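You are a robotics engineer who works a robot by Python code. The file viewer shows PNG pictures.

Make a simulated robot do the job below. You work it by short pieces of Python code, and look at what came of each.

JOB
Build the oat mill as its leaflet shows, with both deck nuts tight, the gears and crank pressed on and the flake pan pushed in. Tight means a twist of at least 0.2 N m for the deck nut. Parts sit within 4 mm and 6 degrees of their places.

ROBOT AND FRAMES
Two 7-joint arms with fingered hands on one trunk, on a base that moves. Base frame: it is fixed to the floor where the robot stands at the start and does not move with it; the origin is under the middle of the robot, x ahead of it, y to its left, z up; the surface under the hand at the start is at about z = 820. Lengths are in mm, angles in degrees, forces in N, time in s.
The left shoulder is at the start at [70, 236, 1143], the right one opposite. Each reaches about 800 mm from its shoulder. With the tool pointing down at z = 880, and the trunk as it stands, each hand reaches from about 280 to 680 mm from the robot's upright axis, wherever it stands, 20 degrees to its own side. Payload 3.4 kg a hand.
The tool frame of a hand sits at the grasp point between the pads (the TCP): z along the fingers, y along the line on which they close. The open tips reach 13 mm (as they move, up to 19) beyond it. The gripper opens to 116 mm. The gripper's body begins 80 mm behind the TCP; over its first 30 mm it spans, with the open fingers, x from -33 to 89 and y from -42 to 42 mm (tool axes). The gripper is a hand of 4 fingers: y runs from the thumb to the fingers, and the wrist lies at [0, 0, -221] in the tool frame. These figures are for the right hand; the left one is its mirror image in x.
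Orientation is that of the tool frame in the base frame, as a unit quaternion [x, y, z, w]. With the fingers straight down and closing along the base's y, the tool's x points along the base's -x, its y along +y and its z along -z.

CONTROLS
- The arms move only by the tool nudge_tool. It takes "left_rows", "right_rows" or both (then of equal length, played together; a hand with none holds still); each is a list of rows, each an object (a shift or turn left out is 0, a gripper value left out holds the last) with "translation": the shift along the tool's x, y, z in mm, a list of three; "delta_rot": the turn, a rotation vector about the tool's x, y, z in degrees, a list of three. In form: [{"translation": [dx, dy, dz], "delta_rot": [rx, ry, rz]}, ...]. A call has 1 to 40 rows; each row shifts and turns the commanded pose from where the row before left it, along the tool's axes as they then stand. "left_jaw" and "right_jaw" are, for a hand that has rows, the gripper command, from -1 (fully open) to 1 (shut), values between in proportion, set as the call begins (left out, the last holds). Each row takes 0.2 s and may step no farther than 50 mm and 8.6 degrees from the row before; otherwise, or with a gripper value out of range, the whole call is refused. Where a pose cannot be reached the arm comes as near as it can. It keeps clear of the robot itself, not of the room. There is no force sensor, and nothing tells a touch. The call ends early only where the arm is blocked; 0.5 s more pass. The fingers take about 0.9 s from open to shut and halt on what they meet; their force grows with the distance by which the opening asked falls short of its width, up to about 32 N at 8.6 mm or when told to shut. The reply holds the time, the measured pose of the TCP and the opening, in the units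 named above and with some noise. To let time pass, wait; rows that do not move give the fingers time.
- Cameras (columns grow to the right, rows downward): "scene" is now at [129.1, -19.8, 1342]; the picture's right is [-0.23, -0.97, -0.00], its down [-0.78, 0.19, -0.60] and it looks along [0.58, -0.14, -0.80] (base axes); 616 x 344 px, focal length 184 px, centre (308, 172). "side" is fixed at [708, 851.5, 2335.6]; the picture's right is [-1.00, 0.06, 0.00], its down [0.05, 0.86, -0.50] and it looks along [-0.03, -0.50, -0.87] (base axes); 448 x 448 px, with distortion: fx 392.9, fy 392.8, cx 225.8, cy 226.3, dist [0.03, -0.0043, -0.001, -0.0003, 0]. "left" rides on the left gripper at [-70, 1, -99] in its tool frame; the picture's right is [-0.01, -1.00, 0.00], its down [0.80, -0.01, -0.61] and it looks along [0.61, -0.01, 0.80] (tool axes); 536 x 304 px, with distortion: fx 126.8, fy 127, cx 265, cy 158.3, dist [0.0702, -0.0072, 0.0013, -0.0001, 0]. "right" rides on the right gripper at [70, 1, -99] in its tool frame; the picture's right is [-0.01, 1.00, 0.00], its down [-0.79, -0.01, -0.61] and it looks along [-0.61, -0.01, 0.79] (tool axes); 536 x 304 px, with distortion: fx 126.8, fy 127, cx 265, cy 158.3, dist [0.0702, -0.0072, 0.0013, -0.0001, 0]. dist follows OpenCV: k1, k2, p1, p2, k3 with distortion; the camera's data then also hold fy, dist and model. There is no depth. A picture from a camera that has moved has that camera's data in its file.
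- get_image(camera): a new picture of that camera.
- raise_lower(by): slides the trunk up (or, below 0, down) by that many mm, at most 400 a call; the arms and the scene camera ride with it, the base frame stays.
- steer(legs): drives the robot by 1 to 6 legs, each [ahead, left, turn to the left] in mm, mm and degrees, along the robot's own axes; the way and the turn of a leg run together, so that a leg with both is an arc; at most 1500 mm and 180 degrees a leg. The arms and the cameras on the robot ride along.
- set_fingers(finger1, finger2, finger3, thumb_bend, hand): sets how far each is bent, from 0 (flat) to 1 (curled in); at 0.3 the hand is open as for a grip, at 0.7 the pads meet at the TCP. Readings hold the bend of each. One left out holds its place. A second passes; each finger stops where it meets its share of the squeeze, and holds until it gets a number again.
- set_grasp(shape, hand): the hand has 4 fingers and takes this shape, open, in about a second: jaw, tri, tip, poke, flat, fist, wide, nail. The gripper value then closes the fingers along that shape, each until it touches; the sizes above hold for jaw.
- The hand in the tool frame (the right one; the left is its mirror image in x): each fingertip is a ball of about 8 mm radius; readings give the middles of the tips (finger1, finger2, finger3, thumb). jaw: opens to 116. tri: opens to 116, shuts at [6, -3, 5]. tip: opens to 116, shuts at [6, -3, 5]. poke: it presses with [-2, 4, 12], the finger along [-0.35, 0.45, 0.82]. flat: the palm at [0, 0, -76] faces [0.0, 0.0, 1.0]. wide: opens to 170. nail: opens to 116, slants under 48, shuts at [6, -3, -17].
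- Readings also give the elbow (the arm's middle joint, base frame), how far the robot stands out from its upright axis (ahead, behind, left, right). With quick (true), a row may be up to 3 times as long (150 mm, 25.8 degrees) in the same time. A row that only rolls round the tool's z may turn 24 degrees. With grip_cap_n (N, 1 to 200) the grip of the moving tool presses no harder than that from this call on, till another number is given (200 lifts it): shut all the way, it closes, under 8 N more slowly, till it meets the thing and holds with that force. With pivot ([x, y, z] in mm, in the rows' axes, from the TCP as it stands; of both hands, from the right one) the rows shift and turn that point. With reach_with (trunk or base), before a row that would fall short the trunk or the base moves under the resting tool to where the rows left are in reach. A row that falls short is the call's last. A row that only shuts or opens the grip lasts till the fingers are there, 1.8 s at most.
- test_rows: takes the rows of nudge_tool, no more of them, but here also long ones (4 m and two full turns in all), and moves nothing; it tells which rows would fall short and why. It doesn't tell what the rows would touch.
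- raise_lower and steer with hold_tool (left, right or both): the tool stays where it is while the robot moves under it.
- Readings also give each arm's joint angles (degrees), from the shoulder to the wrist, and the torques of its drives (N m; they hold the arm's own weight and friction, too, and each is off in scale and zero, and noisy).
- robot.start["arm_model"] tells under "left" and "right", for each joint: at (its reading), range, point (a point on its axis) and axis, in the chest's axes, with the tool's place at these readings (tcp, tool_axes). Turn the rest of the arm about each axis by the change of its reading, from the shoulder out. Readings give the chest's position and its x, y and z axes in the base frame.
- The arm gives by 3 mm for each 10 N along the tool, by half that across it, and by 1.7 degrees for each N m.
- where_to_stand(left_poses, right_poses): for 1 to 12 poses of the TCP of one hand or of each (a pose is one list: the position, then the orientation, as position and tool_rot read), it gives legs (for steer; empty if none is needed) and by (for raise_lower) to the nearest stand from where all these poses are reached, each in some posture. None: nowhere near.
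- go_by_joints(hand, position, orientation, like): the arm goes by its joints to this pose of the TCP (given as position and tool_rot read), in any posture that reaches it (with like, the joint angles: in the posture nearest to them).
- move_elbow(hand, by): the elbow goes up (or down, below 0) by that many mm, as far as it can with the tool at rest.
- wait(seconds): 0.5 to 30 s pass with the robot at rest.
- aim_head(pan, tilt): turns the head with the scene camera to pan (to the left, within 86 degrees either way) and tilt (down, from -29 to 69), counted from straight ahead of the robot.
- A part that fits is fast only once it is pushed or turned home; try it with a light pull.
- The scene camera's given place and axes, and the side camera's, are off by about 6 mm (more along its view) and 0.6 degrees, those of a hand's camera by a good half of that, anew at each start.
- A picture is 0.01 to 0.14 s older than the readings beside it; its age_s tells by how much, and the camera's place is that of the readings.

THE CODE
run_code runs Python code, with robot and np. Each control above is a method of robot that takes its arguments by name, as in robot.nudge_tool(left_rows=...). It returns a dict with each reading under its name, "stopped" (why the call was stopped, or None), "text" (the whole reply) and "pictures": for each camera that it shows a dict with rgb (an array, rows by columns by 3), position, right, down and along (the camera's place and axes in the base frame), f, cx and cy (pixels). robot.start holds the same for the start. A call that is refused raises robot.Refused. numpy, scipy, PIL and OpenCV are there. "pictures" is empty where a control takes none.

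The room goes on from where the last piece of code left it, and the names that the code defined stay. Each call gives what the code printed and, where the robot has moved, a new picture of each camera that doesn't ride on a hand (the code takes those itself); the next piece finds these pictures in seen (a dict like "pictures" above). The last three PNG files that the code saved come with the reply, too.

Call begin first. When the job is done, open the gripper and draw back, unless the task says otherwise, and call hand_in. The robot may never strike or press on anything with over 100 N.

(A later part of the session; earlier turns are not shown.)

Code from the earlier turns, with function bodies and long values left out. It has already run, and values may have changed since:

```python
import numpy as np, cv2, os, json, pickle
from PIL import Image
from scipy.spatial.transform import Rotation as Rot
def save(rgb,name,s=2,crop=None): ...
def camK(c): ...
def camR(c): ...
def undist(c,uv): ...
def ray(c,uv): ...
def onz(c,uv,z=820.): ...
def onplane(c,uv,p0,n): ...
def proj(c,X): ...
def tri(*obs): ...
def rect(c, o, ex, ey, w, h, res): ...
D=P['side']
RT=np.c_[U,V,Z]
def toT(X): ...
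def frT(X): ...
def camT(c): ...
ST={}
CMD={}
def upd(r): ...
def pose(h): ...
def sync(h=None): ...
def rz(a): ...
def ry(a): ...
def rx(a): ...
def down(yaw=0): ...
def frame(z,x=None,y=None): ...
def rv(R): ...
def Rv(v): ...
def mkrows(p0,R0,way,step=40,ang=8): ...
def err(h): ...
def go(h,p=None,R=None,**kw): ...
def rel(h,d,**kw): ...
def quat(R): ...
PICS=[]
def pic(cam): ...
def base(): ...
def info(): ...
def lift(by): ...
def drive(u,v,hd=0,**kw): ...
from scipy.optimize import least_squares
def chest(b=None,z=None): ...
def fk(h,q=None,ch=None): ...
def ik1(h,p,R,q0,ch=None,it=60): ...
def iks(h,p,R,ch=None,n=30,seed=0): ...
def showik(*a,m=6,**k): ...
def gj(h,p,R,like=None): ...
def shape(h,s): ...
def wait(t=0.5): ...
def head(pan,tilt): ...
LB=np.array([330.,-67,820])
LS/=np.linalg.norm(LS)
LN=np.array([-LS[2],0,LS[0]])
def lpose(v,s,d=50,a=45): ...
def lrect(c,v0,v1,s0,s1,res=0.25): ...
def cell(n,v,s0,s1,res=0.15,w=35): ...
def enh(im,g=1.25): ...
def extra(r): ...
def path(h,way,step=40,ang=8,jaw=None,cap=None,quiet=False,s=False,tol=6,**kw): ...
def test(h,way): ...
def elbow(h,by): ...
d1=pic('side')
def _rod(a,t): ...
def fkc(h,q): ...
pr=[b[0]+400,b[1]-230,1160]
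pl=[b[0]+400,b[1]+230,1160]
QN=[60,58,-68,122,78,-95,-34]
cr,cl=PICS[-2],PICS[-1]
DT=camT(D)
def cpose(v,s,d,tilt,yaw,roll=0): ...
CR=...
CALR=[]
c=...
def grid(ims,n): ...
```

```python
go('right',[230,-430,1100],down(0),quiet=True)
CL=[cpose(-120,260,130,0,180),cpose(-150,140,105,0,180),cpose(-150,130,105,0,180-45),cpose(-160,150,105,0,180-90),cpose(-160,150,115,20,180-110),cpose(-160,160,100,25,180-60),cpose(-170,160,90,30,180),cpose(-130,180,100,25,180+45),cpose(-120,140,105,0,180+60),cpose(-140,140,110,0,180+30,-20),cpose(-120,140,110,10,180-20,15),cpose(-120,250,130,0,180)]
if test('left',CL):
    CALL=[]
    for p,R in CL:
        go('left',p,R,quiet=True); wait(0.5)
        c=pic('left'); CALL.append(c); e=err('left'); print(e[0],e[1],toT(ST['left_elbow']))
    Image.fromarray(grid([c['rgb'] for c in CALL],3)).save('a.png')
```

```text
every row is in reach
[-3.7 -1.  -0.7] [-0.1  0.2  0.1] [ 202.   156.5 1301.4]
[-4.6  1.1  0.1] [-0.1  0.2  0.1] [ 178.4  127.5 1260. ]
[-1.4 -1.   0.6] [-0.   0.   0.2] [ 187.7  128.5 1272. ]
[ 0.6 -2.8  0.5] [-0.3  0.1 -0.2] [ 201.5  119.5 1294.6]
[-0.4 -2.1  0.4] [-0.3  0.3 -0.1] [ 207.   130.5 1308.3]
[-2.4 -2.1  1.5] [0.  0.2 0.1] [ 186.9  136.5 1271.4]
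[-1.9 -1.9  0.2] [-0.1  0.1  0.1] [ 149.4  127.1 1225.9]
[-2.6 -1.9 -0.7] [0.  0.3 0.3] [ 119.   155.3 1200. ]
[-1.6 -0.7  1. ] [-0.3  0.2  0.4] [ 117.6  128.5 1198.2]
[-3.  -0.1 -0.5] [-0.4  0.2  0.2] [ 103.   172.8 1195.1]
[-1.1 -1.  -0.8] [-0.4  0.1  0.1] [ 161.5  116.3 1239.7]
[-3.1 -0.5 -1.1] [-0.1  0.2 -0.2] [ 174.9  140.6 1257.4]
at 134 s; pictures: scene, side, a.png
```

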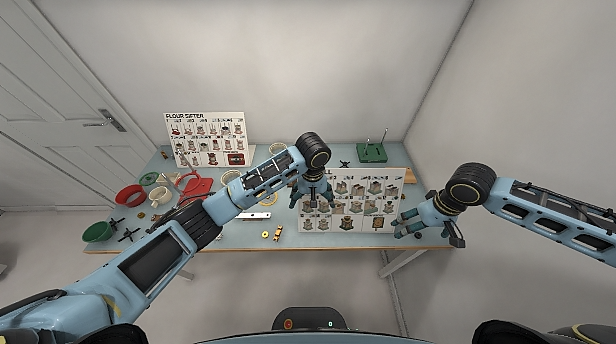

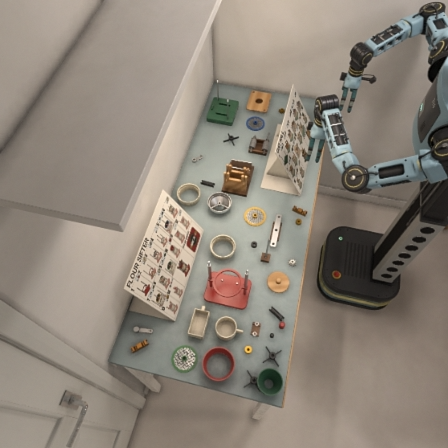

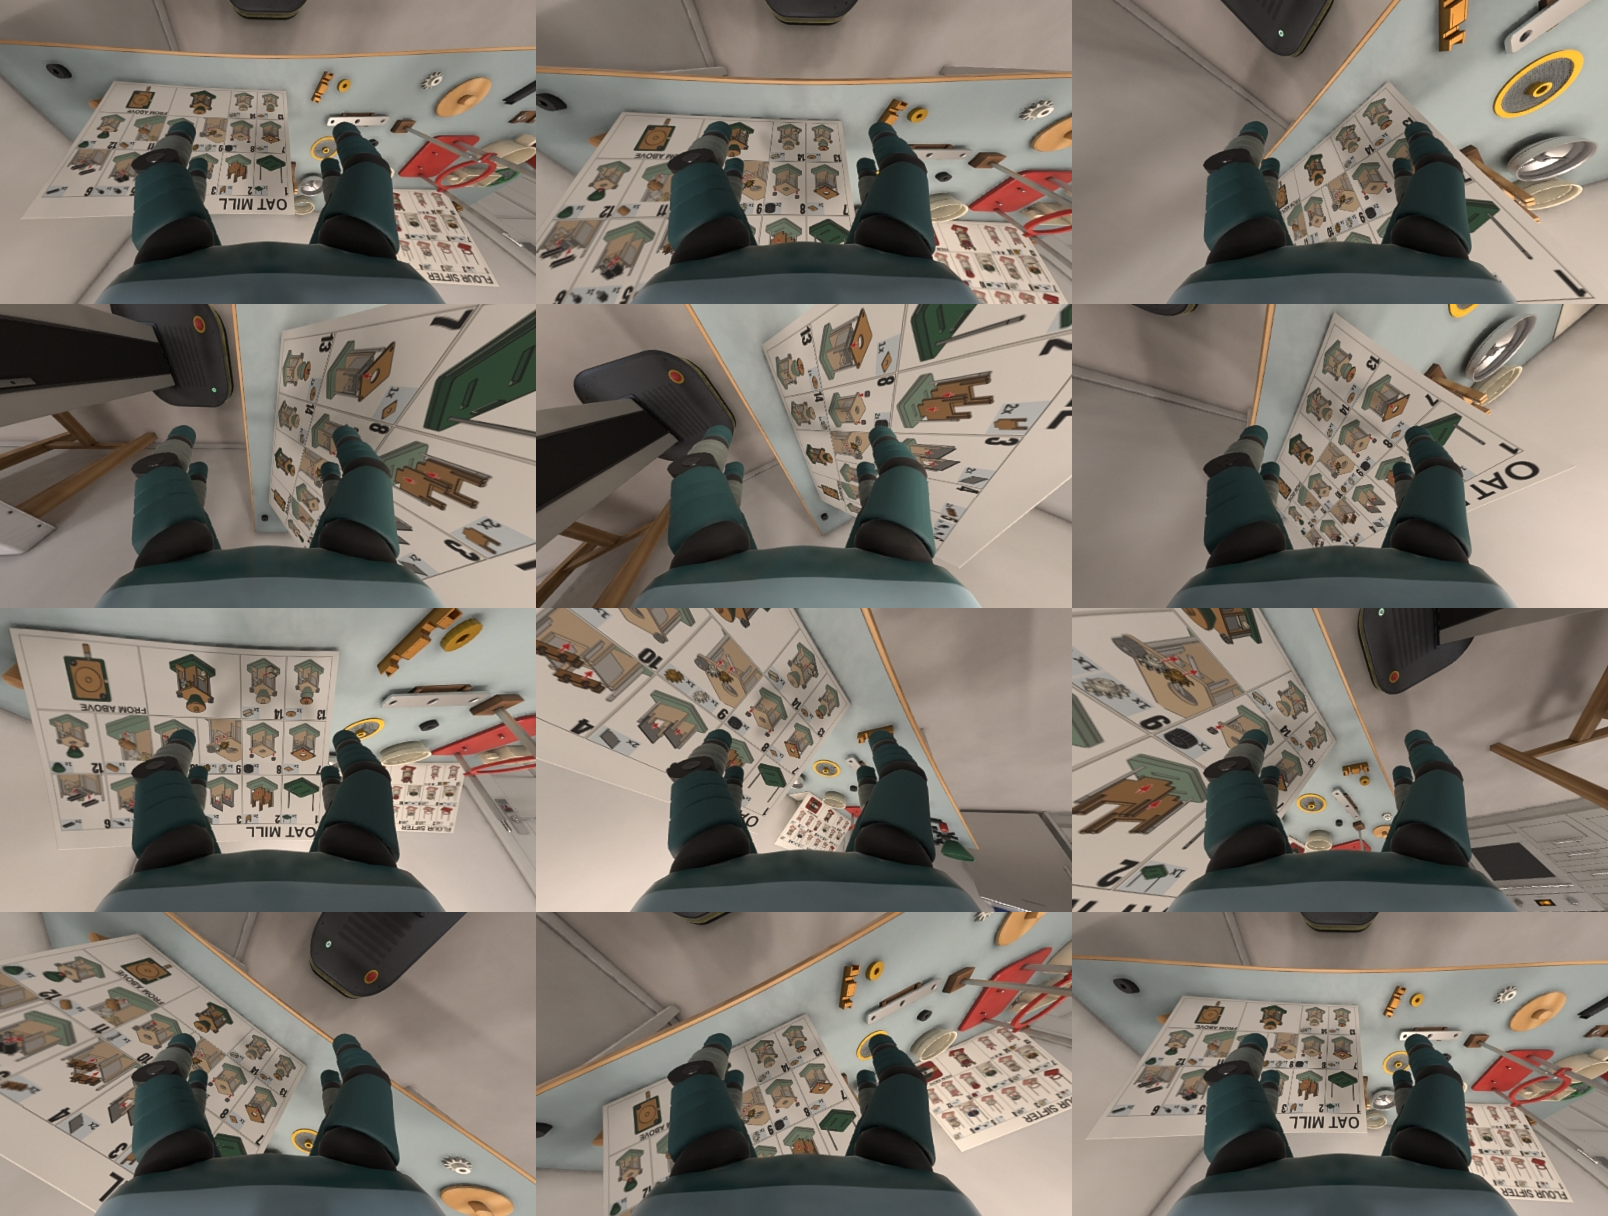

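```python
np.set_printoptions(precision=2,suppress=True,linewidth=160)
for cs in (CALR,CALL):
    a=np.array([c['tcp'][1].T@(c['position']-c['tcp'][0]) for c in cs]);print(a.mean(0),a.std(0))
    a=np.array([rv(c['tcp'][1].T@camR(c)) for c in cs]);print(a.mean(0),a.std(0))
HM={}
for h,cs in (('right',CALR),('left',CALL)):
    st=np.array([cv2.cvtColor(c['rgb'],cv2.COLOR_RGB2GRAY) for c in cs]).astype(float)
    m=np.zeros((304,536),np.uint8)
    for poly in ([(178,117),(200,125),(200,152),(212,160),(213,215),(222,236),(305,228),(315,165),(327,152),(327,125),(350,116),(368,140),(392,155),(402,250),(452,304),(75,304),(128,250),(132,165)],):
        cv2.fillPoly(m,[np.array(poly,np.int32)],1)
    HM[h]=m
    im=cs[0]['rgb'].copy();im[cv2.morphologyEx(m,cv2.MORPH_GRADIENT,np.ones((2,2)))>0]=(255,0,0)
    HM[h+'im']=im
save(np.vstack([HM['rightim'],HM['leftim']]),'a.png',2)
def corr(c,x):
    d=dict(c);R=camR(c);d['position']=np.array(c['position'])+R@x[:3];R2=R@Rv(x[3:6])
    d['right'],d['down'],d['along']=R2.T
    return d
def planeof(pl):
    R=Rv([0,pl[1],pl[2]]); n=R@LN; s=R@LS; e=R@np.array([0,-1.,0]); o=np.array([400,-280,820+70*267/141])+n*pl[0]
    return o,e,-s,n
def rectL(c,pl,res=1.0):
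    o,e,s,n=planeof(pl); o0=o-e*215-s*150
    g=dict(c);gray=cv2.cvtColor(c['rgb'],cv2.COLOR_RGB2GRAY).astype(np.float32);g['rgb']=gray
    im=rect(g,o0,e,s,430,300,res)
    mm=(1-HM[c['name']]).astype(np.float32);mm[:3]=0;mm[-3:]=0;mm[:,:3]=0;mm[:,-3:]=0
    g['rgb']=mm;m=rect(g,o0,e,s,430,300,res)>0.95
    return im,m,o0
XC={'right':np.zeros(6),'left':np.zeros(6)};pl=np.array([-2,0,-1.2])
ALL=CALR+CALL
for it in range(4):
    cs=[corr(c,XC[c['name']]) for c in ALL]
    RS=[rectL(c,pl) for c in cs];o,e,s,n=planeof(pl);o0=RS[0][2]
    ims=[cv2.GaussianBlur(r[0],(0,0),1.6)-cv2.GaussianBlur(r[0],(0,0),7) for r in RS]
    W=16;Sr=12 if it==0 else 4
    tracks=[]
    for y in range(30,275,16):
        for x in range(30,405,16):
            X=o0+e*x+s*y;cand=[]
            for k,c in enumerate(cs):
                if RS[k][1][max(0,y-W-4):y+W+5,max(0,x-W-4):x+W+5].all():
                    u0=proj(c,np.array([X,X+e,X+s]));J=(u0[1:]-u0[0]).T;sv=np.linalg.svd(J)[1]
                    if sv[1]>0.3:cand.append((sv[1],k))
            if len(cand)<3: continue
            cand.sort(reverse=True);k0=cand[0][1];T=ims[k0][y-W:y+W+1,x-W:x+W+1]
            gy,gx=np.gradient(T);ev=np.linalg.eigvalsh(np.array([[(gx*gx).mean(),(gx*gy).mean()],[(gx*gy).mean(),(gy*gy).mean()]]))
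            if ev[0]<1.5: continue
            obs=[(k0,proj(cs[k0],X))]
            for _,k in cand[1:]:
                I=ims[k][y-W-Sr:y+W+Sr+1,x-W-Sr:x+W+Sr+1]
                if I.shape!=(2*(W+Sr)+1,)*2: continue
                r=cv2.matchTemplate(I,T,cv2.TM_CCOEFF_NORMED);j,i=np.unravel_index(r.argmax(),r.shape)
                if r[j,i]<0.8 or min(i,j)==0 or max(i,j)==2*Sr: continue
                A=r[j-1:j+2,i-1:i+2];g=np.array([(A[1,2]-A[1,0])/2,(A[2,1]-A[0,1])/2]);H=np.array([[A[1,2]+A[1,0]-2*A[1,1],(A[2,2]+A[0,0]-A[0,2]-A[2,0])/4],[(A[2,2]+A[0,0]-A[0,2]-A[2,0])/4,A[2,1]+A[0,1]-2*A[1,1]]])
                dd=-np.linalg.solve(H,g)
                if np.abs(dd).max()>1: continue
                obs.append((k,proj(cs[k],X+e*(i-Sr+dd[0])+s*(j-Sr+dd[1]))))
            if len(obs)>=3: tracks.append(obs)
    ti=np.array([t for t,ob in enumerate(tracks) for _ in ob]);ki=np.array([k for ob in tracks for k,_ in ob]);uv=np.array([u for ob in tracks for _,u in ob])
    rc=np.zeros((len(uv),3))
    for k in range(len(ALL)):
        if (ki==k).any(): rc[ki==k]=undist(ALL[k],uv[ki==k])
    Rs=np.array([camR(c) for c in ALL]);Ps=np.array([c['position'] for c in ALL]);isL=np.array([c['name']=='left' for c in ALL]).astype(int)
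    def res(x,full=False):
        xs=x[:12].reshape(2,6);o,e,s,n=planeof(x[12:15]);dv=x[15:].reshape(-1,6)
        Rm=[Rv(xs[0,3:]),Rv(xs[1,3:])]
        RR=np.array([Rv(dv[k,3:])@Rs[k]@Rm[isL[k]] for k in range(len(ALL))]);PP=Ps+np.einsum('kij,kj->ki',Rs,xs[isL,:3])+dv[:,:3]
        v=np.einsum('nij,nj->ni',RR[ki],rc);t=((o-PP[ki])@n)/(v@n);X=PP[ki]+v*t[:,None]
        w=(np.abs(v@n)/np.linalg.norm(v,axis=1)/t*127)**2
        M=np.array([np.bincount(ti,X[:,j]*w) for j in range(3)]).T/np.bincount(ti,w)[:,None]
        q=np.einsum('nji,nj->ni',RR[ki],M[ti]-PP[ki]);r=(q[:,:2]/q[:,2:]-rc[:,:2])*127
        if full: return r,dv
        return np.r_[r.ravel()/0.4,(dv/[0.15,0.15,0.15,0.04,0.04,0.04]).ravel()]
    x0=np.r_[XC['right'],XC['left'],pl,np.zeros(6*len(ALL))]
    sol=least_squares(res,x0,loss='soft_l1',max_nfev=12)
    XC={'right':sol.x[:6],'left':sol.x[6:12]};pl=sol.x[12:15]
    r,dv=res(sol.x,True)
    print(it,len(tracks),len(uv),'rms',np.sqrt((r**2).mean()).round(3),XC,pl,'dv',dv.std(0))
cov=np.linalg.inv(sol.jac.T@sol.jac);print(np.sqrt(np.diag(cov))[:15])
```

```text
[  70.17    0.41 -100.23] [0.84 0.8  0.78]
[-29.12 -29.38  87.01] [0.12 0.09 0.07]
[-69.31   2.13 -99.35] [0.81 0.85 0.87]
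[-29.14  29.46 -86.98] [0.1  0.09 0.09]
0 346 3128 rms 0.126 {'right': array([ 0.76,  0.69,  0.69, -0.28, -0.01,  0.06]), 'left': array([ 0.42,  0.48,  1.38, -0.45,  0.55,  0.52])} [-0.85  1.86 -1.13] dv [0.2  0.21 0.15 0.16 0.2  0.14]
1 349 3205 rms 0.064 {'right': array([ 2.72,  0.78,  2.79, -0.13, -0.35,  0.06]), 'left': array([ 0.56,  0.5 ,  4.83, -0.32,  0.24,  0.59])} [ 0.12  2.13 -1.44] dv [0.45 0.39 0.29 0.07 0.06 0.07]
2 344 3324 rms 0.062 {'right': array([ 2.71,  0.77,  2.82, -0.13, -0.35,  0.06]), 'left': array([ 0.54,  0.5 ,  4.88, -0.32,  0.24,  0.59])} [ 0.13  2.14 -1.44] dv [0.47 0.39 0.3  0.07 0.05 0.07]
3 344 3323 rms 0.062 {'right': array([ 2.71,  0.77,  2.82, -0.13, -0.35,  0.06]), 'left': array([ 0.54,  0.5 ,  4.88, -0.32,  0.24,  0.59])} [ 0.13  2.14 -1.44] dv [0.47 0.39 0.3  0.07 0.05 0.07]
[0.19 0.24 0.3  0.03 0.04 0.05 0.2  0.25 0.31 0.04 0.04 0.05 0.27 0.04 0.06]
at 134 s; pictures: a.png
```

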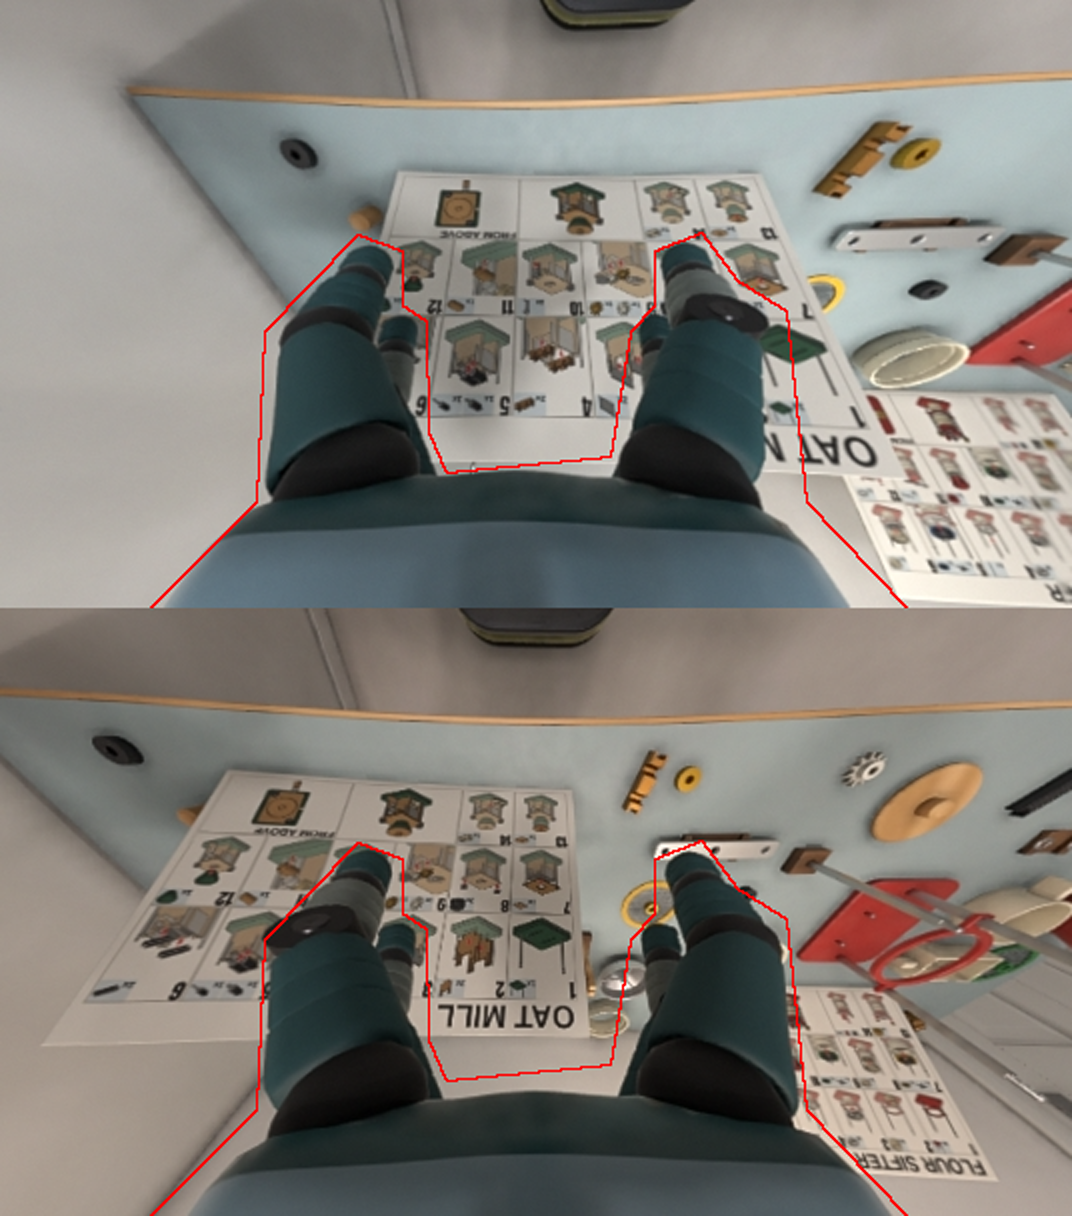

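```python
def res2(x):
    r,dv=res(x,True)
    return np.r_[r.ravel()/0.15,(dv/[0.5,0.5,0.5,0.08,0.08,0.08]).ravel()]
sol2=least_squares(res2,sol.x,loss='soft_l1',max_nfev=25)
x=sol2.x;xs=x[:12].reshape(2,6);dv=x[15:].reshape(-1,6);print(xs,x[12:15],dv.std(0))
TRUE=[]
for k,c in enumerate(ALL):
    TRUE.append((Ps[k]+Rs[k]@xs[isL[k],:3]+dv[k,:3],Rv(dv[k,3:])@Rs[k]@Rv(xs[isL[k],3:])))
cmds=CR+CL
for nm,src in (('cam',[(c['position'],camR(c)) for c in ALL]),('tcp',[c['tcp'] for c in ALL]),('cmd',cmds)):
    for hh in (0,1):
        idx=np.where(isL==hh)[0]
        A=np.vstack([np.c_[src[k][1],np.eye(3)] for k in idx]);bb=np.hstack([TRUE[k][0]-src[k][0] for k in idx])
        s_=np.linalg.lstsq(A,bb,rcond=None)[0];rr=(bb-A@s_).reshape(-1,3)
        w=np.array([rv(src[k][1].T@TRUE[k][1]) for k in idx])
        print(nm,hh,s_,'res std',rr.std(0),'rot',w.mean(0),w.std(0))
for k,c in enumerate(ALL):
    print(k,dv[k,:3], c['tcp'][0]+c['tcp'][1]@np.array([70*(1-2*isL[k]),1,-99])-c['position'], c['tcp'][0]-cmds[k][0])
a=[robot.get_image(camera='left') for i in range(4)]
print(a[0].keys());print([x['pictures']['left']['position'] for x in a])
for i in range(6): wait(1); print(ST['left_position'],ST['left_tool_rot'],ST['right_position'])
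```

```text
[[ 2.49  0.76  3.   -0.15 -0.26 -0.04]
 [ 0.49  0.15  5.06 -0.35  0.3   0.47]] [-0.03  2.14 -1.34] [0.68 0.59 0.45 0.07 0.05 0.06]
cam 0 [ 2.67  0.83  2.74  0.28 -0.27 -0.15] res std [0.47 0.47 0.42] rot [-0.14 -0.26 -0.04] [0.08 0.07 0.05]
cam 1 [ 0.27  0.34  5.13 -0.26  0.27 -0.07] res std [0.8  0.6  0.49] rot [-0.35  0.3   0.47] [0.05 0.05 0.05]
tcp 0 [ 67.53   3.48 -97.48  -0.16  -0.99   0.9 ] res std [0.31 0.82 0.44] rot [-29.03 -29.69  87.03] [0.08 0.08 0.06]
tcp 1 [-66.21   1.31 -93.84  -0.21  -0.63   1.66] res std [0.38 0.51 0.63] rot [-29.03  30.05 -86.56] [0.09 0.09 0.07]
cmd 0 [ 67.04   3.34 -98.28  -0.06  -0.28  -0.51] res std [0.8  0.8  0.68] rot [-29.09 -29.86  87.05] [0.18 0.16 0.08]
cmd 1 [-66.55   0.16 -94.13  -1.89  -2.42   1.54] res std [1.12 0.87 0.46] rot [-29.04  29.96 -86.71] [0.17 0.19 0.12]
0 [-0.11  0.57 -0.13] [ 0.23  0.67 -1.72] [0.34 0.13 0.25]
1 [-0.02  0.19 -0.23] [ 0.47  0.22 -1.22] [ 1.13  0.58 -1.69]
2 [ 0.84 -0.29 -0.13] [ 0.62 -0.43 -1.64] [0.91 1.75 0.51]
3 [ 0.02 -0.9   0.82] [ 0.1   0.75 -0.03] [0.26 1.99 0.13]
4 [-0.25 -1.03  0.49] [-0.56 -0.14 -0.71] [ 0.6   0.71 -0.34]
5 [ 0.18  0.18 -0.27] [ 0.21  1.36 -1.92] [-0.53  0.58 -0.68]
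6 [-0.54 -0.43  0.8 ] [ 0.25  0.75 -0.95] [ 0.08  0.16 -1.21]
7 [ 0.15 -0.81 -0.43] [ 0.41 -0.8  -2.11] [ 0.43 -0.64 -0.97]
8 [ 0.33 -0.09 -0.14] [ 0.69  1.91 -1.98] [-0.5   0.62 -1.03]
9 [-0.29  0.39 -0.12] [ 0.06  2.94 -1.38] [ 1.42  1.63 -0.47]
10 [ 0.36 -0.28  0.25] [ 0.52  1.29 -0.31] [0.82 1.86 0.83]
11 [ 1.2   0.43 -0.01] [ 1.39  1.07 -0.6 ] [ 2.19 -1.57 -0.27]
12 [-0.03  0.53 -0.05] [-0.46  1.96 -0.84] [-3.69 -1.01 -0.72]
13 [-0.63 -0.87  0.66] [-0.63  1.8   0.36] [-4.56  1.05  0.07]
14 [ 0.19 -0.91 -0.28] [ 0.36  1.41 -0.4 ] [-1.45 -1.    0.61]
15 [-1.6  -0.43 -0.08] [-0.46  0.28 -0.22] [ 0.6  -2.76  0.53]
16 [-0.44  0.99  0.5 ] [0.44 2.05 0.3 ] [-0.38 -2.14  0.36]
17 [ 0.41  0.67 -0.67] [-0.18  2.04  0.34] [-2.41 -2.13  1.52]
18 [-0.05  0.66  0.26] [-0.68  1.25 -0.5 ] [-1.94 -1.92  0.19]
19 [-1.57 -0.09  0.08] [-2.79  0.68 -1.55] [-2.59 -1.87 -0.67]
20 [-0.16  0.26 -0.15] [-0.24  0.84 -0.16] [-1.58 -0.7   0.97]
21 [0.79 0.54 0.92] [-0.64  1.62 -0.03] [-2.98 -0.09 -0.47]
22 [ 1.32  0.37 -0.83] [ 0.99  1.5  -2.47] [-1.05 -0.97 -0.77]
23 [-0.39 -0.51 -0.37] [-0.72  1.   -0.84] [-3.06 -0.48 -1.07]
dict_keys(['stopped', 'text', 'taken', 'pictures'])
[array([ 212.1, -193.4, 1200.8]), array([ 212.1, -193.4, 1200.8]), array([ 212.1, -193.4, 1200.8]), array([ 212.1, -193.4, 1200.8])]
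[278.2, -212.3, 1100.7] [0.989, -0.151, -0.002, 0.0] [89.9, -479.9, 1099.7]
[278.3, -212.3, 1100.7] [0.989, -0.15, -0.001, 0.001] [89.9, -479.9, 1099.7]
[278.3, -212.3, 1100.7] [0.989, -0.15, -0.001, 0.001] [89.9, -479.9, 1099.7]
[278.3, -212.3, 1100.7] [0.989, -0.151, -0.001, 0.001] [89.9, -479.9, 1099.7]
[278.3, -212.3, 1100.7] [0.989, -0.151, -0.001, 0.001] [89.9, -479.9, 1099.7]
[278.3, -212.3, 1100.7] [0.989, -0.149, -0.001, 0.0] [89.9, -479.9, 1099.7]
at 140 s; pictures: scene, side
```

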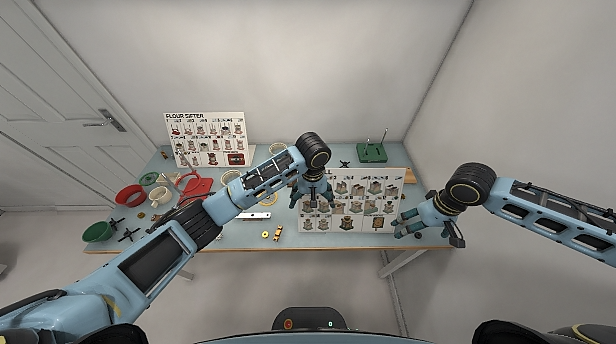

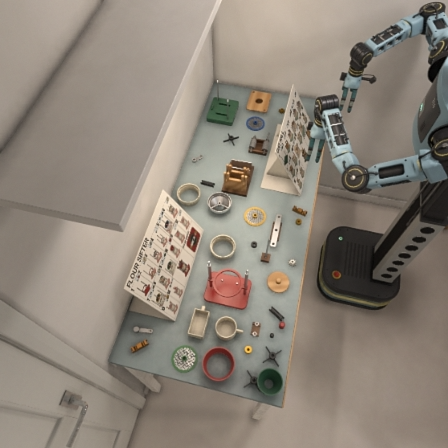

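```python
A=[];bb=[]
for k,c in enumerate(ALL):
    M=np.diag([1-2*isL[k],1,1.]);row=np.zeros((3,9));row[:,:3]=c['tcp'][1]@M;row[:,3+3*isL[k]:6+3*isL[k]]=np.eye(3)
    A.append(row);bb.append(c['position']-c['tcp'][0])
s_=np.linalg.lstsq(np.vstack(A),np.hstack(bb),rcond=None)[0];print(s_)
MOUNT={};WB={}
for hh,h in enumerate(('right','left')):
    idx=np.where(isL==hh)[0]
    Rn=Rot.from_matrix([ALL[k]['tcp'][1].T@camR(ALL[k]) for k in idx]).mean().as_matrix()
    m0=np.diag([1-2*hh,1,1.])@s_[:3]
    MOUNT[h]=(m0+Rn@xs[hh,:3],Rn@Rv(xs[hh,3:]));WB[h]=s_[3+3*hh:6+3*hh];XC[h]=xs[hh]
    print(h,MOUNT[h][0],WB[h])
pickle.dump((MOUNT,WB,XC),open('cal.pkl','wb'))
lib6 = r'''
def pose(h):
    return toT(ST[h+'_position'])+WB[h], RT.T@Rot.from_quat(ST[h+'_tool_rot']).as_matrix()
def gj(h,p,R,like=None):
    a=dict(hand=h,position=[float(x) for x in frT(p)],orientation=quat(R))
    if like is not None: a['like']=[float(x) for x in like]
    r=upd(robot.go_by_joints(**a)); CMD[h]=(np.array(p,float),R)
    e=err(h);print(h,'at',pose(h)[0],'err',e[0],e[1],'q',ST[h+'_joint angles'],'elbow',toT(ST[h+'_elbow']))
    if r.get('stopped'): sync(h); raise RuntimeError('stopped')
    return r
def setcam(c,p,R):
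    c['position']=np.array(p,float);c['right'],c['down'],c['along']=R.T
def pic(cam,n=1):
    r=robot.get_image(camera=cam); c=camT(r['pictures'][cam]); c['name']=cam; c['id']=len(PICS)
    if n>1:
        c['rgb']=np.clip(np.mean([c['rgb'].astype(float)]+[robot.get_image(camera=cam)['pictures'][cam]['rgb'].astype(float) for i in range(n-1)],0)+0.5,0,255).astype(np.uint8)
    if cam in('left','right'):
        R=camR(c);p1=c['position']+R@XC[cam][:3];R1=R@Rv(XC[cam][3:])
        tp,tR=pose(cam);m,Rm=MOUNT[cam]
        R2=tR@Rm;Rc=R1@Rv(0.4*rv(R1.T@R2));tR2=Rc@Rm.T
        p2=tp+tR2@m;pc=(p1+p2)/2
        setcam(c,pc,Rc);c['tcp']=(pc-tR2@m,tR2)
        c['tips']=np.array(ST[cam+'_fingertips'])
    PICS.append(c); return c
YAW0={'right':0,'left':180}
def dn(h,yaw=0,tilt=0,roll=0): return rx(roll)@ry(-tilt)@down(YAW0[h]+yaw)
def park(h,z=1150,R=None,out=230,fwd=400):
    b=base();p=CMD[h][0];sg=1 if h=='left' else -1
    q=np.array([b[0],b[1],0])+rz(b[2])@np.array([fwd,sg*out,z])
    way=[]
    if p[2]<z-10: way.append((np.array([p[0],p[1],z]),None))
    way.append((q,rz(b[2])@dn(h) if R is None else R))
    return path(h,way,quiet=True,tol=10)
def drive(u,v,hd=0,**kw):
    b=base(); d=rz(-b[2])@np.array([u-b[0],v-b[1],0])
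    legs=[]
    if np.linalg.norm(d)>2: legs.append([float(d[0]),float(d[1]),0])
    if abs(hd-b[2])>0.9: legs.append([0,0,float(hd-b[2])])
    if legs:
        r=upd(robot.steer(legs=legs,**kw)); x=extra(r)
        if x: print('>>',x)
    wait(0.5);sync(); print('base',base())
def top(c,uc,vc,z,w=120,res=0.25,h=None,gridmm=10,lab=True):
    h=h or w
    im=rect(c,(uc+h/2,vc+w/2,z),(0,-1,0),(-1,0,0),w,h,res).copy()
    if gridmm: im=gridon(im,vc+w/2,-1,uc+h/2,-1,res,gridmm)
    return im
def gridon(im,x0,sx,y0,sy,res,g):
    H,W=im.shape[:2];ov=im.copy()
    xs=[a for a in range(int(np.floor(min(x0,x0+sx*W*res)/g))*g,int(max(x0,x0+sx*W*res))+1,g)]
    ys=[a for a in range(int(np.floor(min(y0,y0+sy*H*res)/g))*g,int(max(y0,y0+sy*H*res))+1,g)]
    for a in xs:
        for b in ys:
            cv2.drawMarker(ov,(int(round((a-x0)*sx/res)),int(round((b-y0)*sy/res))),(255,255,0),cv2.MARKER_CROSS,7,1)
    im=cv2.addWeighted(ov,0.6,im,0.4,0)
    k=max(1,int(np.ceil(38*res/g)))
    for a in xs:
        if (a//g)%k==0:
            x=int(round((a-x0)*sx/res));cv2.line(im,(x,0),(x,6),(255,0,0),1);cv2.putText(im,str(a),(x-14,18),0,0.4,(255,0,0),1,cv2.LINE_AA)
    for b in ys:
        if (b//g)%k==0:
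            y=int(round((b-y0)*sy/res));cv2.line(im,(0,y),(6,y),(255,0,0),1);cv2.putText(im,str(b),(8,y+4),0,0.4,(255,0,0),1,cv2.LINE_AA)
    return im
def grid(ims,n):
    ims=list(ims);H=max(i.shape[0] for i in ims);W=max(i.shape[1] for i in ims)
    ims=[np.pad(i,((0,H-i.shape[0]),(0,W-i.shape[1]),(0,0))) for i in ims]
    while len(ims)%n: ims.append(np.zeros_like(ims[0]))
    return np.vstack([np.hstack(ims[i:i+n]) for i in range(0,len(ims),n)])
def out(im,name='a.png'): Image.fromarray(np.ascontiguousarray(im)).save(name)
'''
open('lib6.py','w').write(lib6); exec(lib6)
np.set_printoptions(precision=1,suppress=True,linewidth=160)
sync();park('left');park('right');drive(-80,400,0);info()
cl=pic('left');cr=pic('right')
out(top(cl,450,600,820,500,0.5,400,50),'a.png');out(top(cr,450,180,820,500,0.5,400,50),'b.png')
```

```text
[ 69.74   1.21 -98.47  -0.58  -0.96   1.71   0.2   -1.19   1.  ]
right [ 67.3    3.67 -96.54] [-0.58 -0.96  1.71]
left [-66.55   0.69 -94.54] [ 0.2  -1.19  1.  ]
base [-83.  398.4  -0.8]
base [-83.  398.4  -0.8] chest z 1421.2 travel [-928.0, 12.0] t 147.8
left [ 323.3  625.6 1150.4] z [0.001, -0.004, -1.0] x [1.0, -0.017, 0.001] elbow [ 126.5  861.5 1344.7] q [55.2, 61.3, -60.5, 121.1, 75.4, -96.4, -35.4] gap 115.6 jaw
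right [ 316.7  164.  1149.6] z [0.002, -0.002, -1.0] x [-1.0, 0.015, -0.002] elbow [ 109.8  -49.1 1301.1] q [40.6, 54.8, -44.2, 121.2, 68.1, -104.7, -37.4] gap 116.0 jaw
at 148 s; pictures: scene, side, a.png, b.png
```

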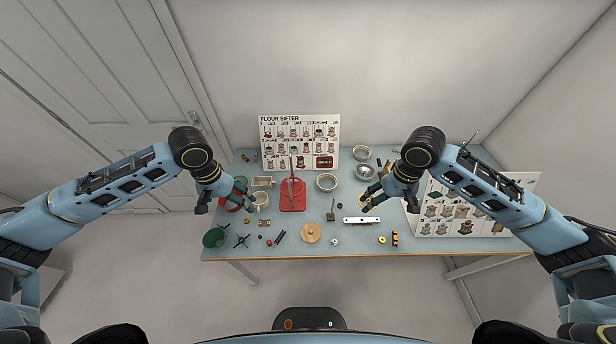

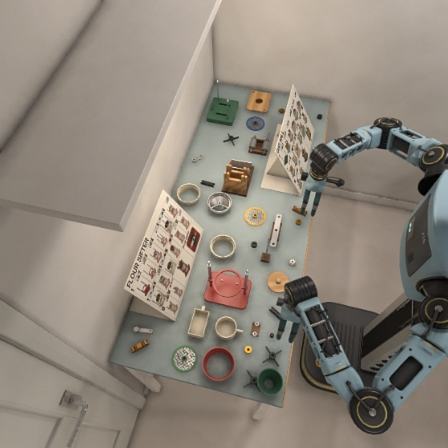

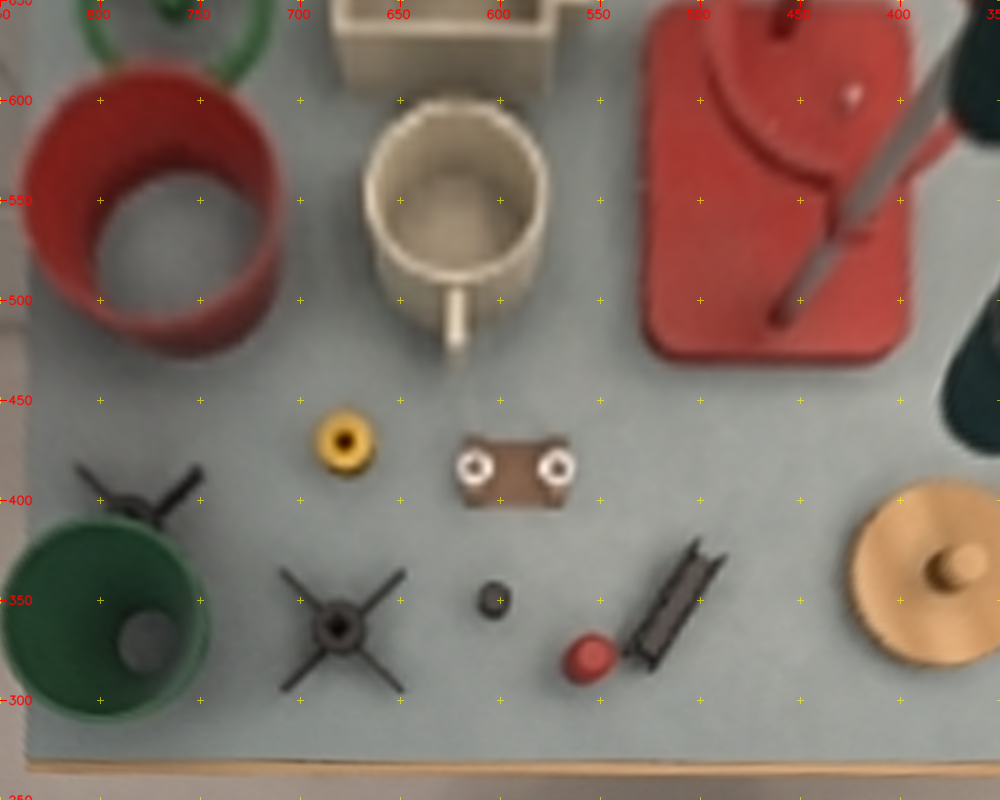

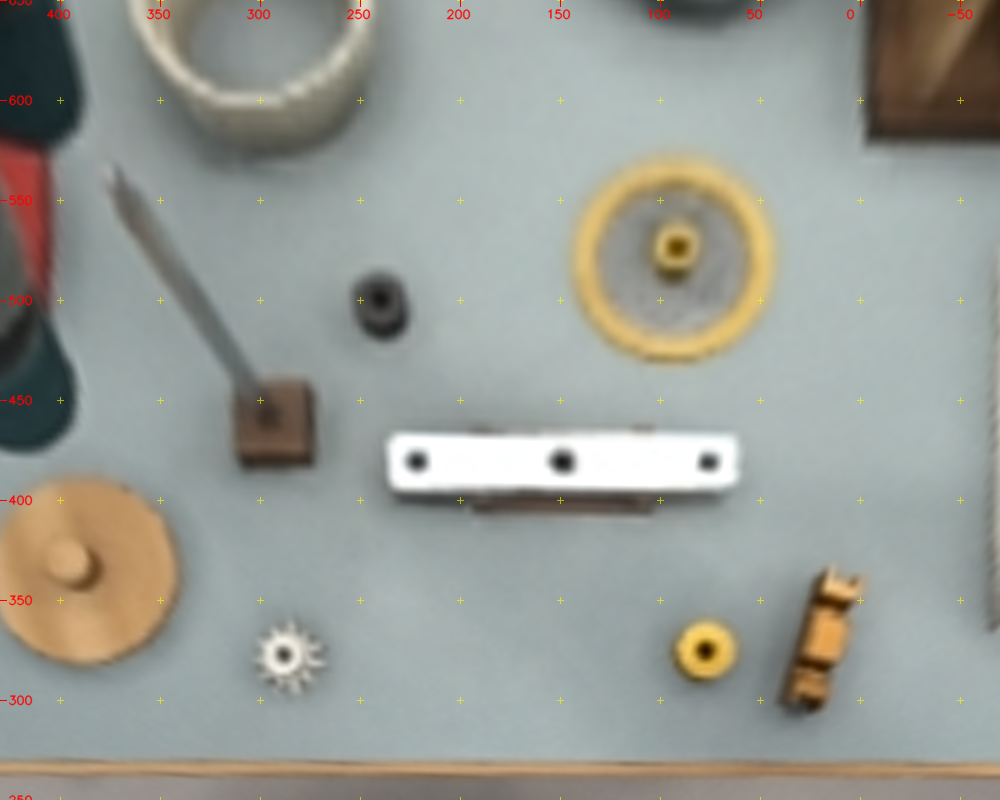

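```python
path('right',[([330,382,1150],dn('right')),([345,382,930],None)]);wait()
c1=pic('right',2)
go('right',[345,330,930]);wait()
c2=pic('right',2)
go('right',[300,382,905]);wait()
c3=pic('right',2)
save(c1['rgb'],'a.png',3)
out(grid([top(c,363,382,z,130,0.25) for z in (826,850) for c in (c1,c2,c3)],3),'b.png')
```

```text
>> right joints allow a turn about the tool's z of: [220.0, -150.0]
right at [344.1 382.8 926.9] err [-0.9  0.8 -3.1] [ 0.   0.  -0.4] gap 116.0 t 151.4
>> right joints allow a turn about the tool's z of: [240.0, -150.0]
right at [347.3 329.3 929.5] err [ 2.3 -0.7 -0.5] [ 0.  -0.1 -0.4] gap 116.0 t 152.8
>> right joints allow a turn about the tool's z of: [220.0, -160.0]
right at [300.1 384.8 904.8] err [ 0.1  2.8 -0.2] [-0.2 -0.  -0. ] gap 116.0 t 154.3
at 155 s; pictures: scene, side, a.png, b.png
```

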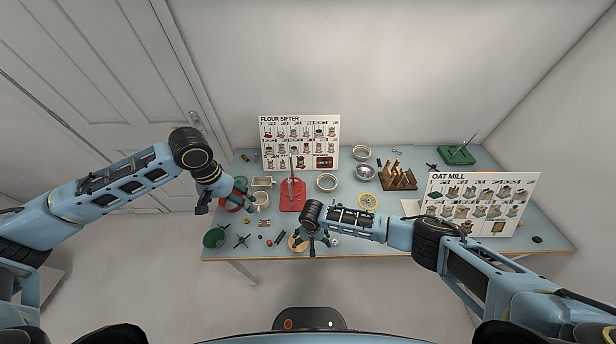

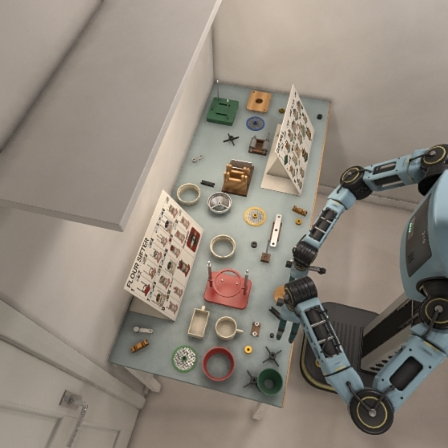

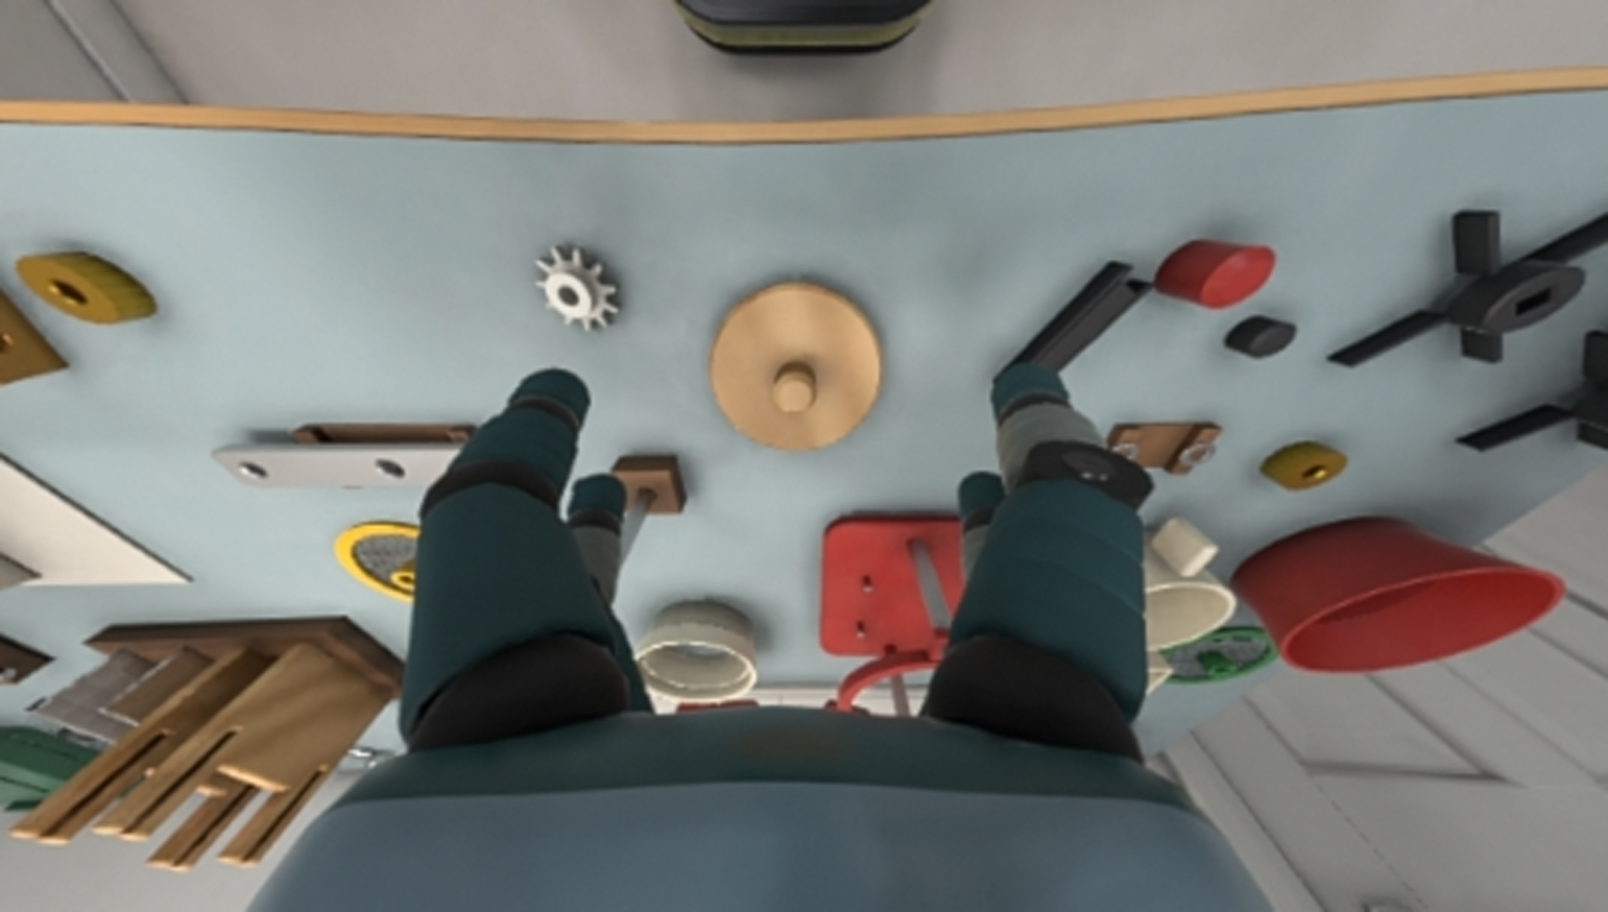

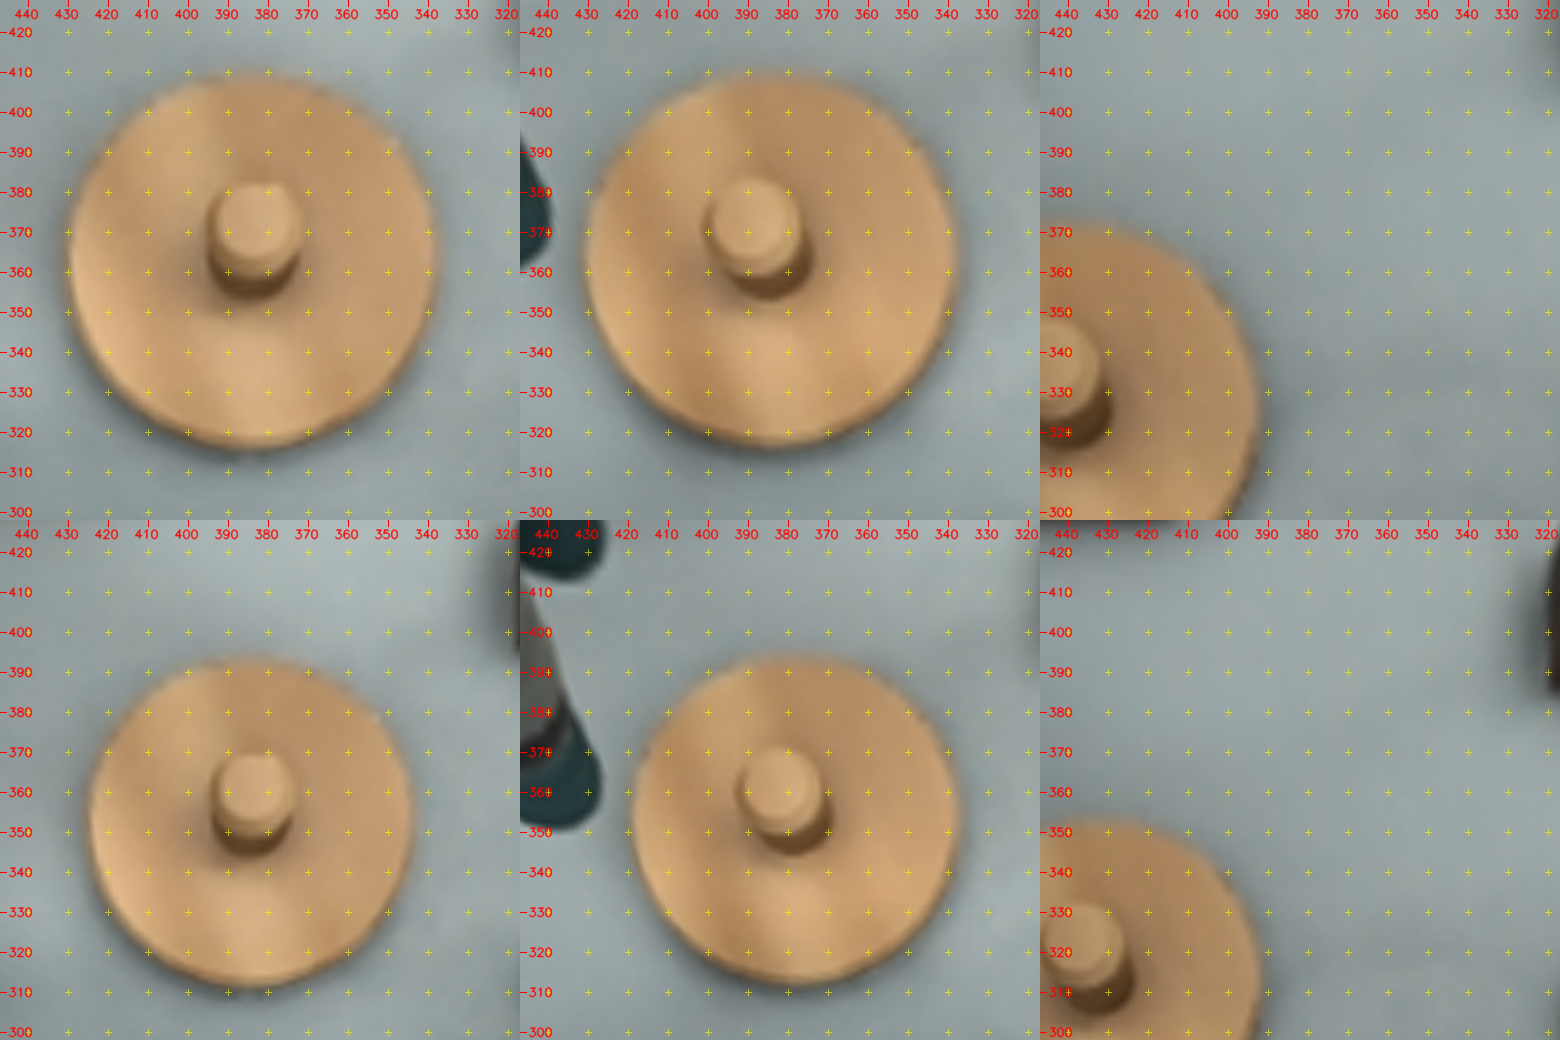

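```python
print(c1['age_s'],c2['age_s'],c3['age_s'],c3['position'],c2['position'],c3['tcp'][0])
c4=pic('right');print(c4['age_s'],c4['position'],c4['tcp'][0])
r=robot.get_image(camera='right');print(r['text'],r['taken'])
out(grid([c['rgb'] for c in(c1,c2,c3,c4)],2),'a.png')
print(np.abs(c3['rgb'].astype(float)-c2['rgb']).mean(),np.abs(c3['rgb'].astype(float)-c4['rgb']).mean())
```

```text
0.044 0.028 0.029 [ 233.2  387.9 1000.6] [ 279.7  333.2 1025.9] [300.5 384.1 904.1]
0.029 [ 233.2  387.9 1000.6] [300.5 384.1 904.1]
taken 
28.176819438989263 10.13133346425766
at 155 s; pictures: a.png
```

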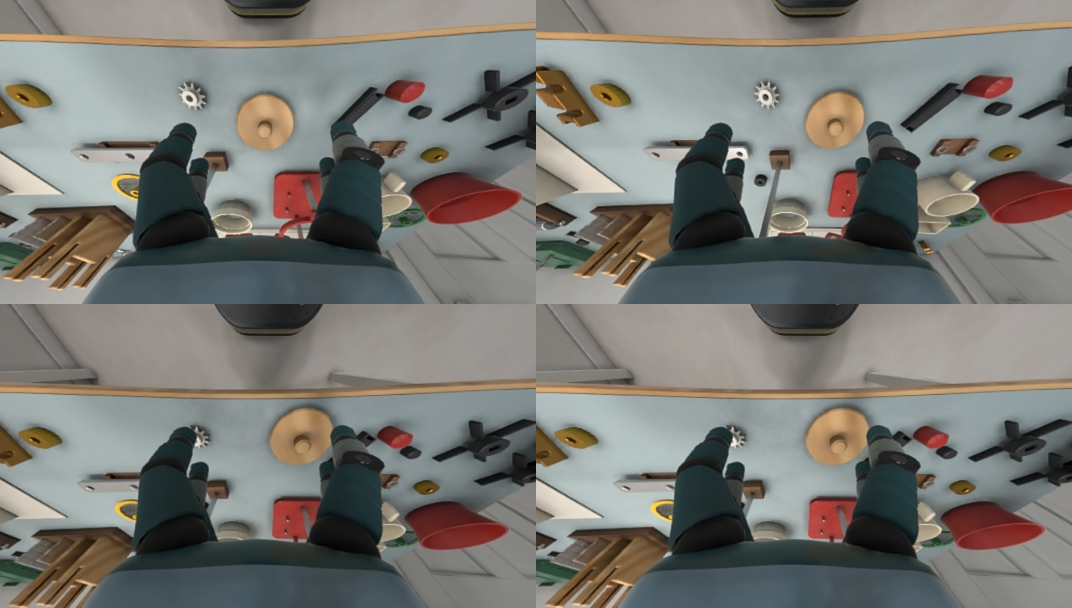

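```python
go('right',[300,382,960]);wait()
c5=pic('right',2)
go('right',[300,250,1100]);wait()
d2=pic('side',2);cl2=pic('left',2)
a=d1['rgb'].astype(float);b=d2['rgb'].astype(float);b*=a.mean()/b.mean()
save(np.hstack([a[70:420,100:340],b[70:420,100:340],np.clip(128+2*(b-a),0,255)[70:420,100:340]]).astype(np.uint8),'a.png',2.6)
out(grid([top(c,350,450,826,260,0.4,180,20) for c in (c1,c2,c3,c5)],2),'b.png')
```

```text
>> right joints allow a turn about the tool's z of: [220.0, -160.0]
right at [300.1 384.7 957.9] err [ 0.1  2.7 -2.1] [-0.1 -0.  -0. ] gap 116.0 t 156.0
>> right joints allow a turn about the tool's z of: [210.0, -150.0]
right at [ 298.   247.  1098.3] err [-2.  -3.  -1.7] [ 0.1 -0.1  0.1] gap 116.0 t 158.0
at 159 s; pictures: scene, side, a.png, b.png
```

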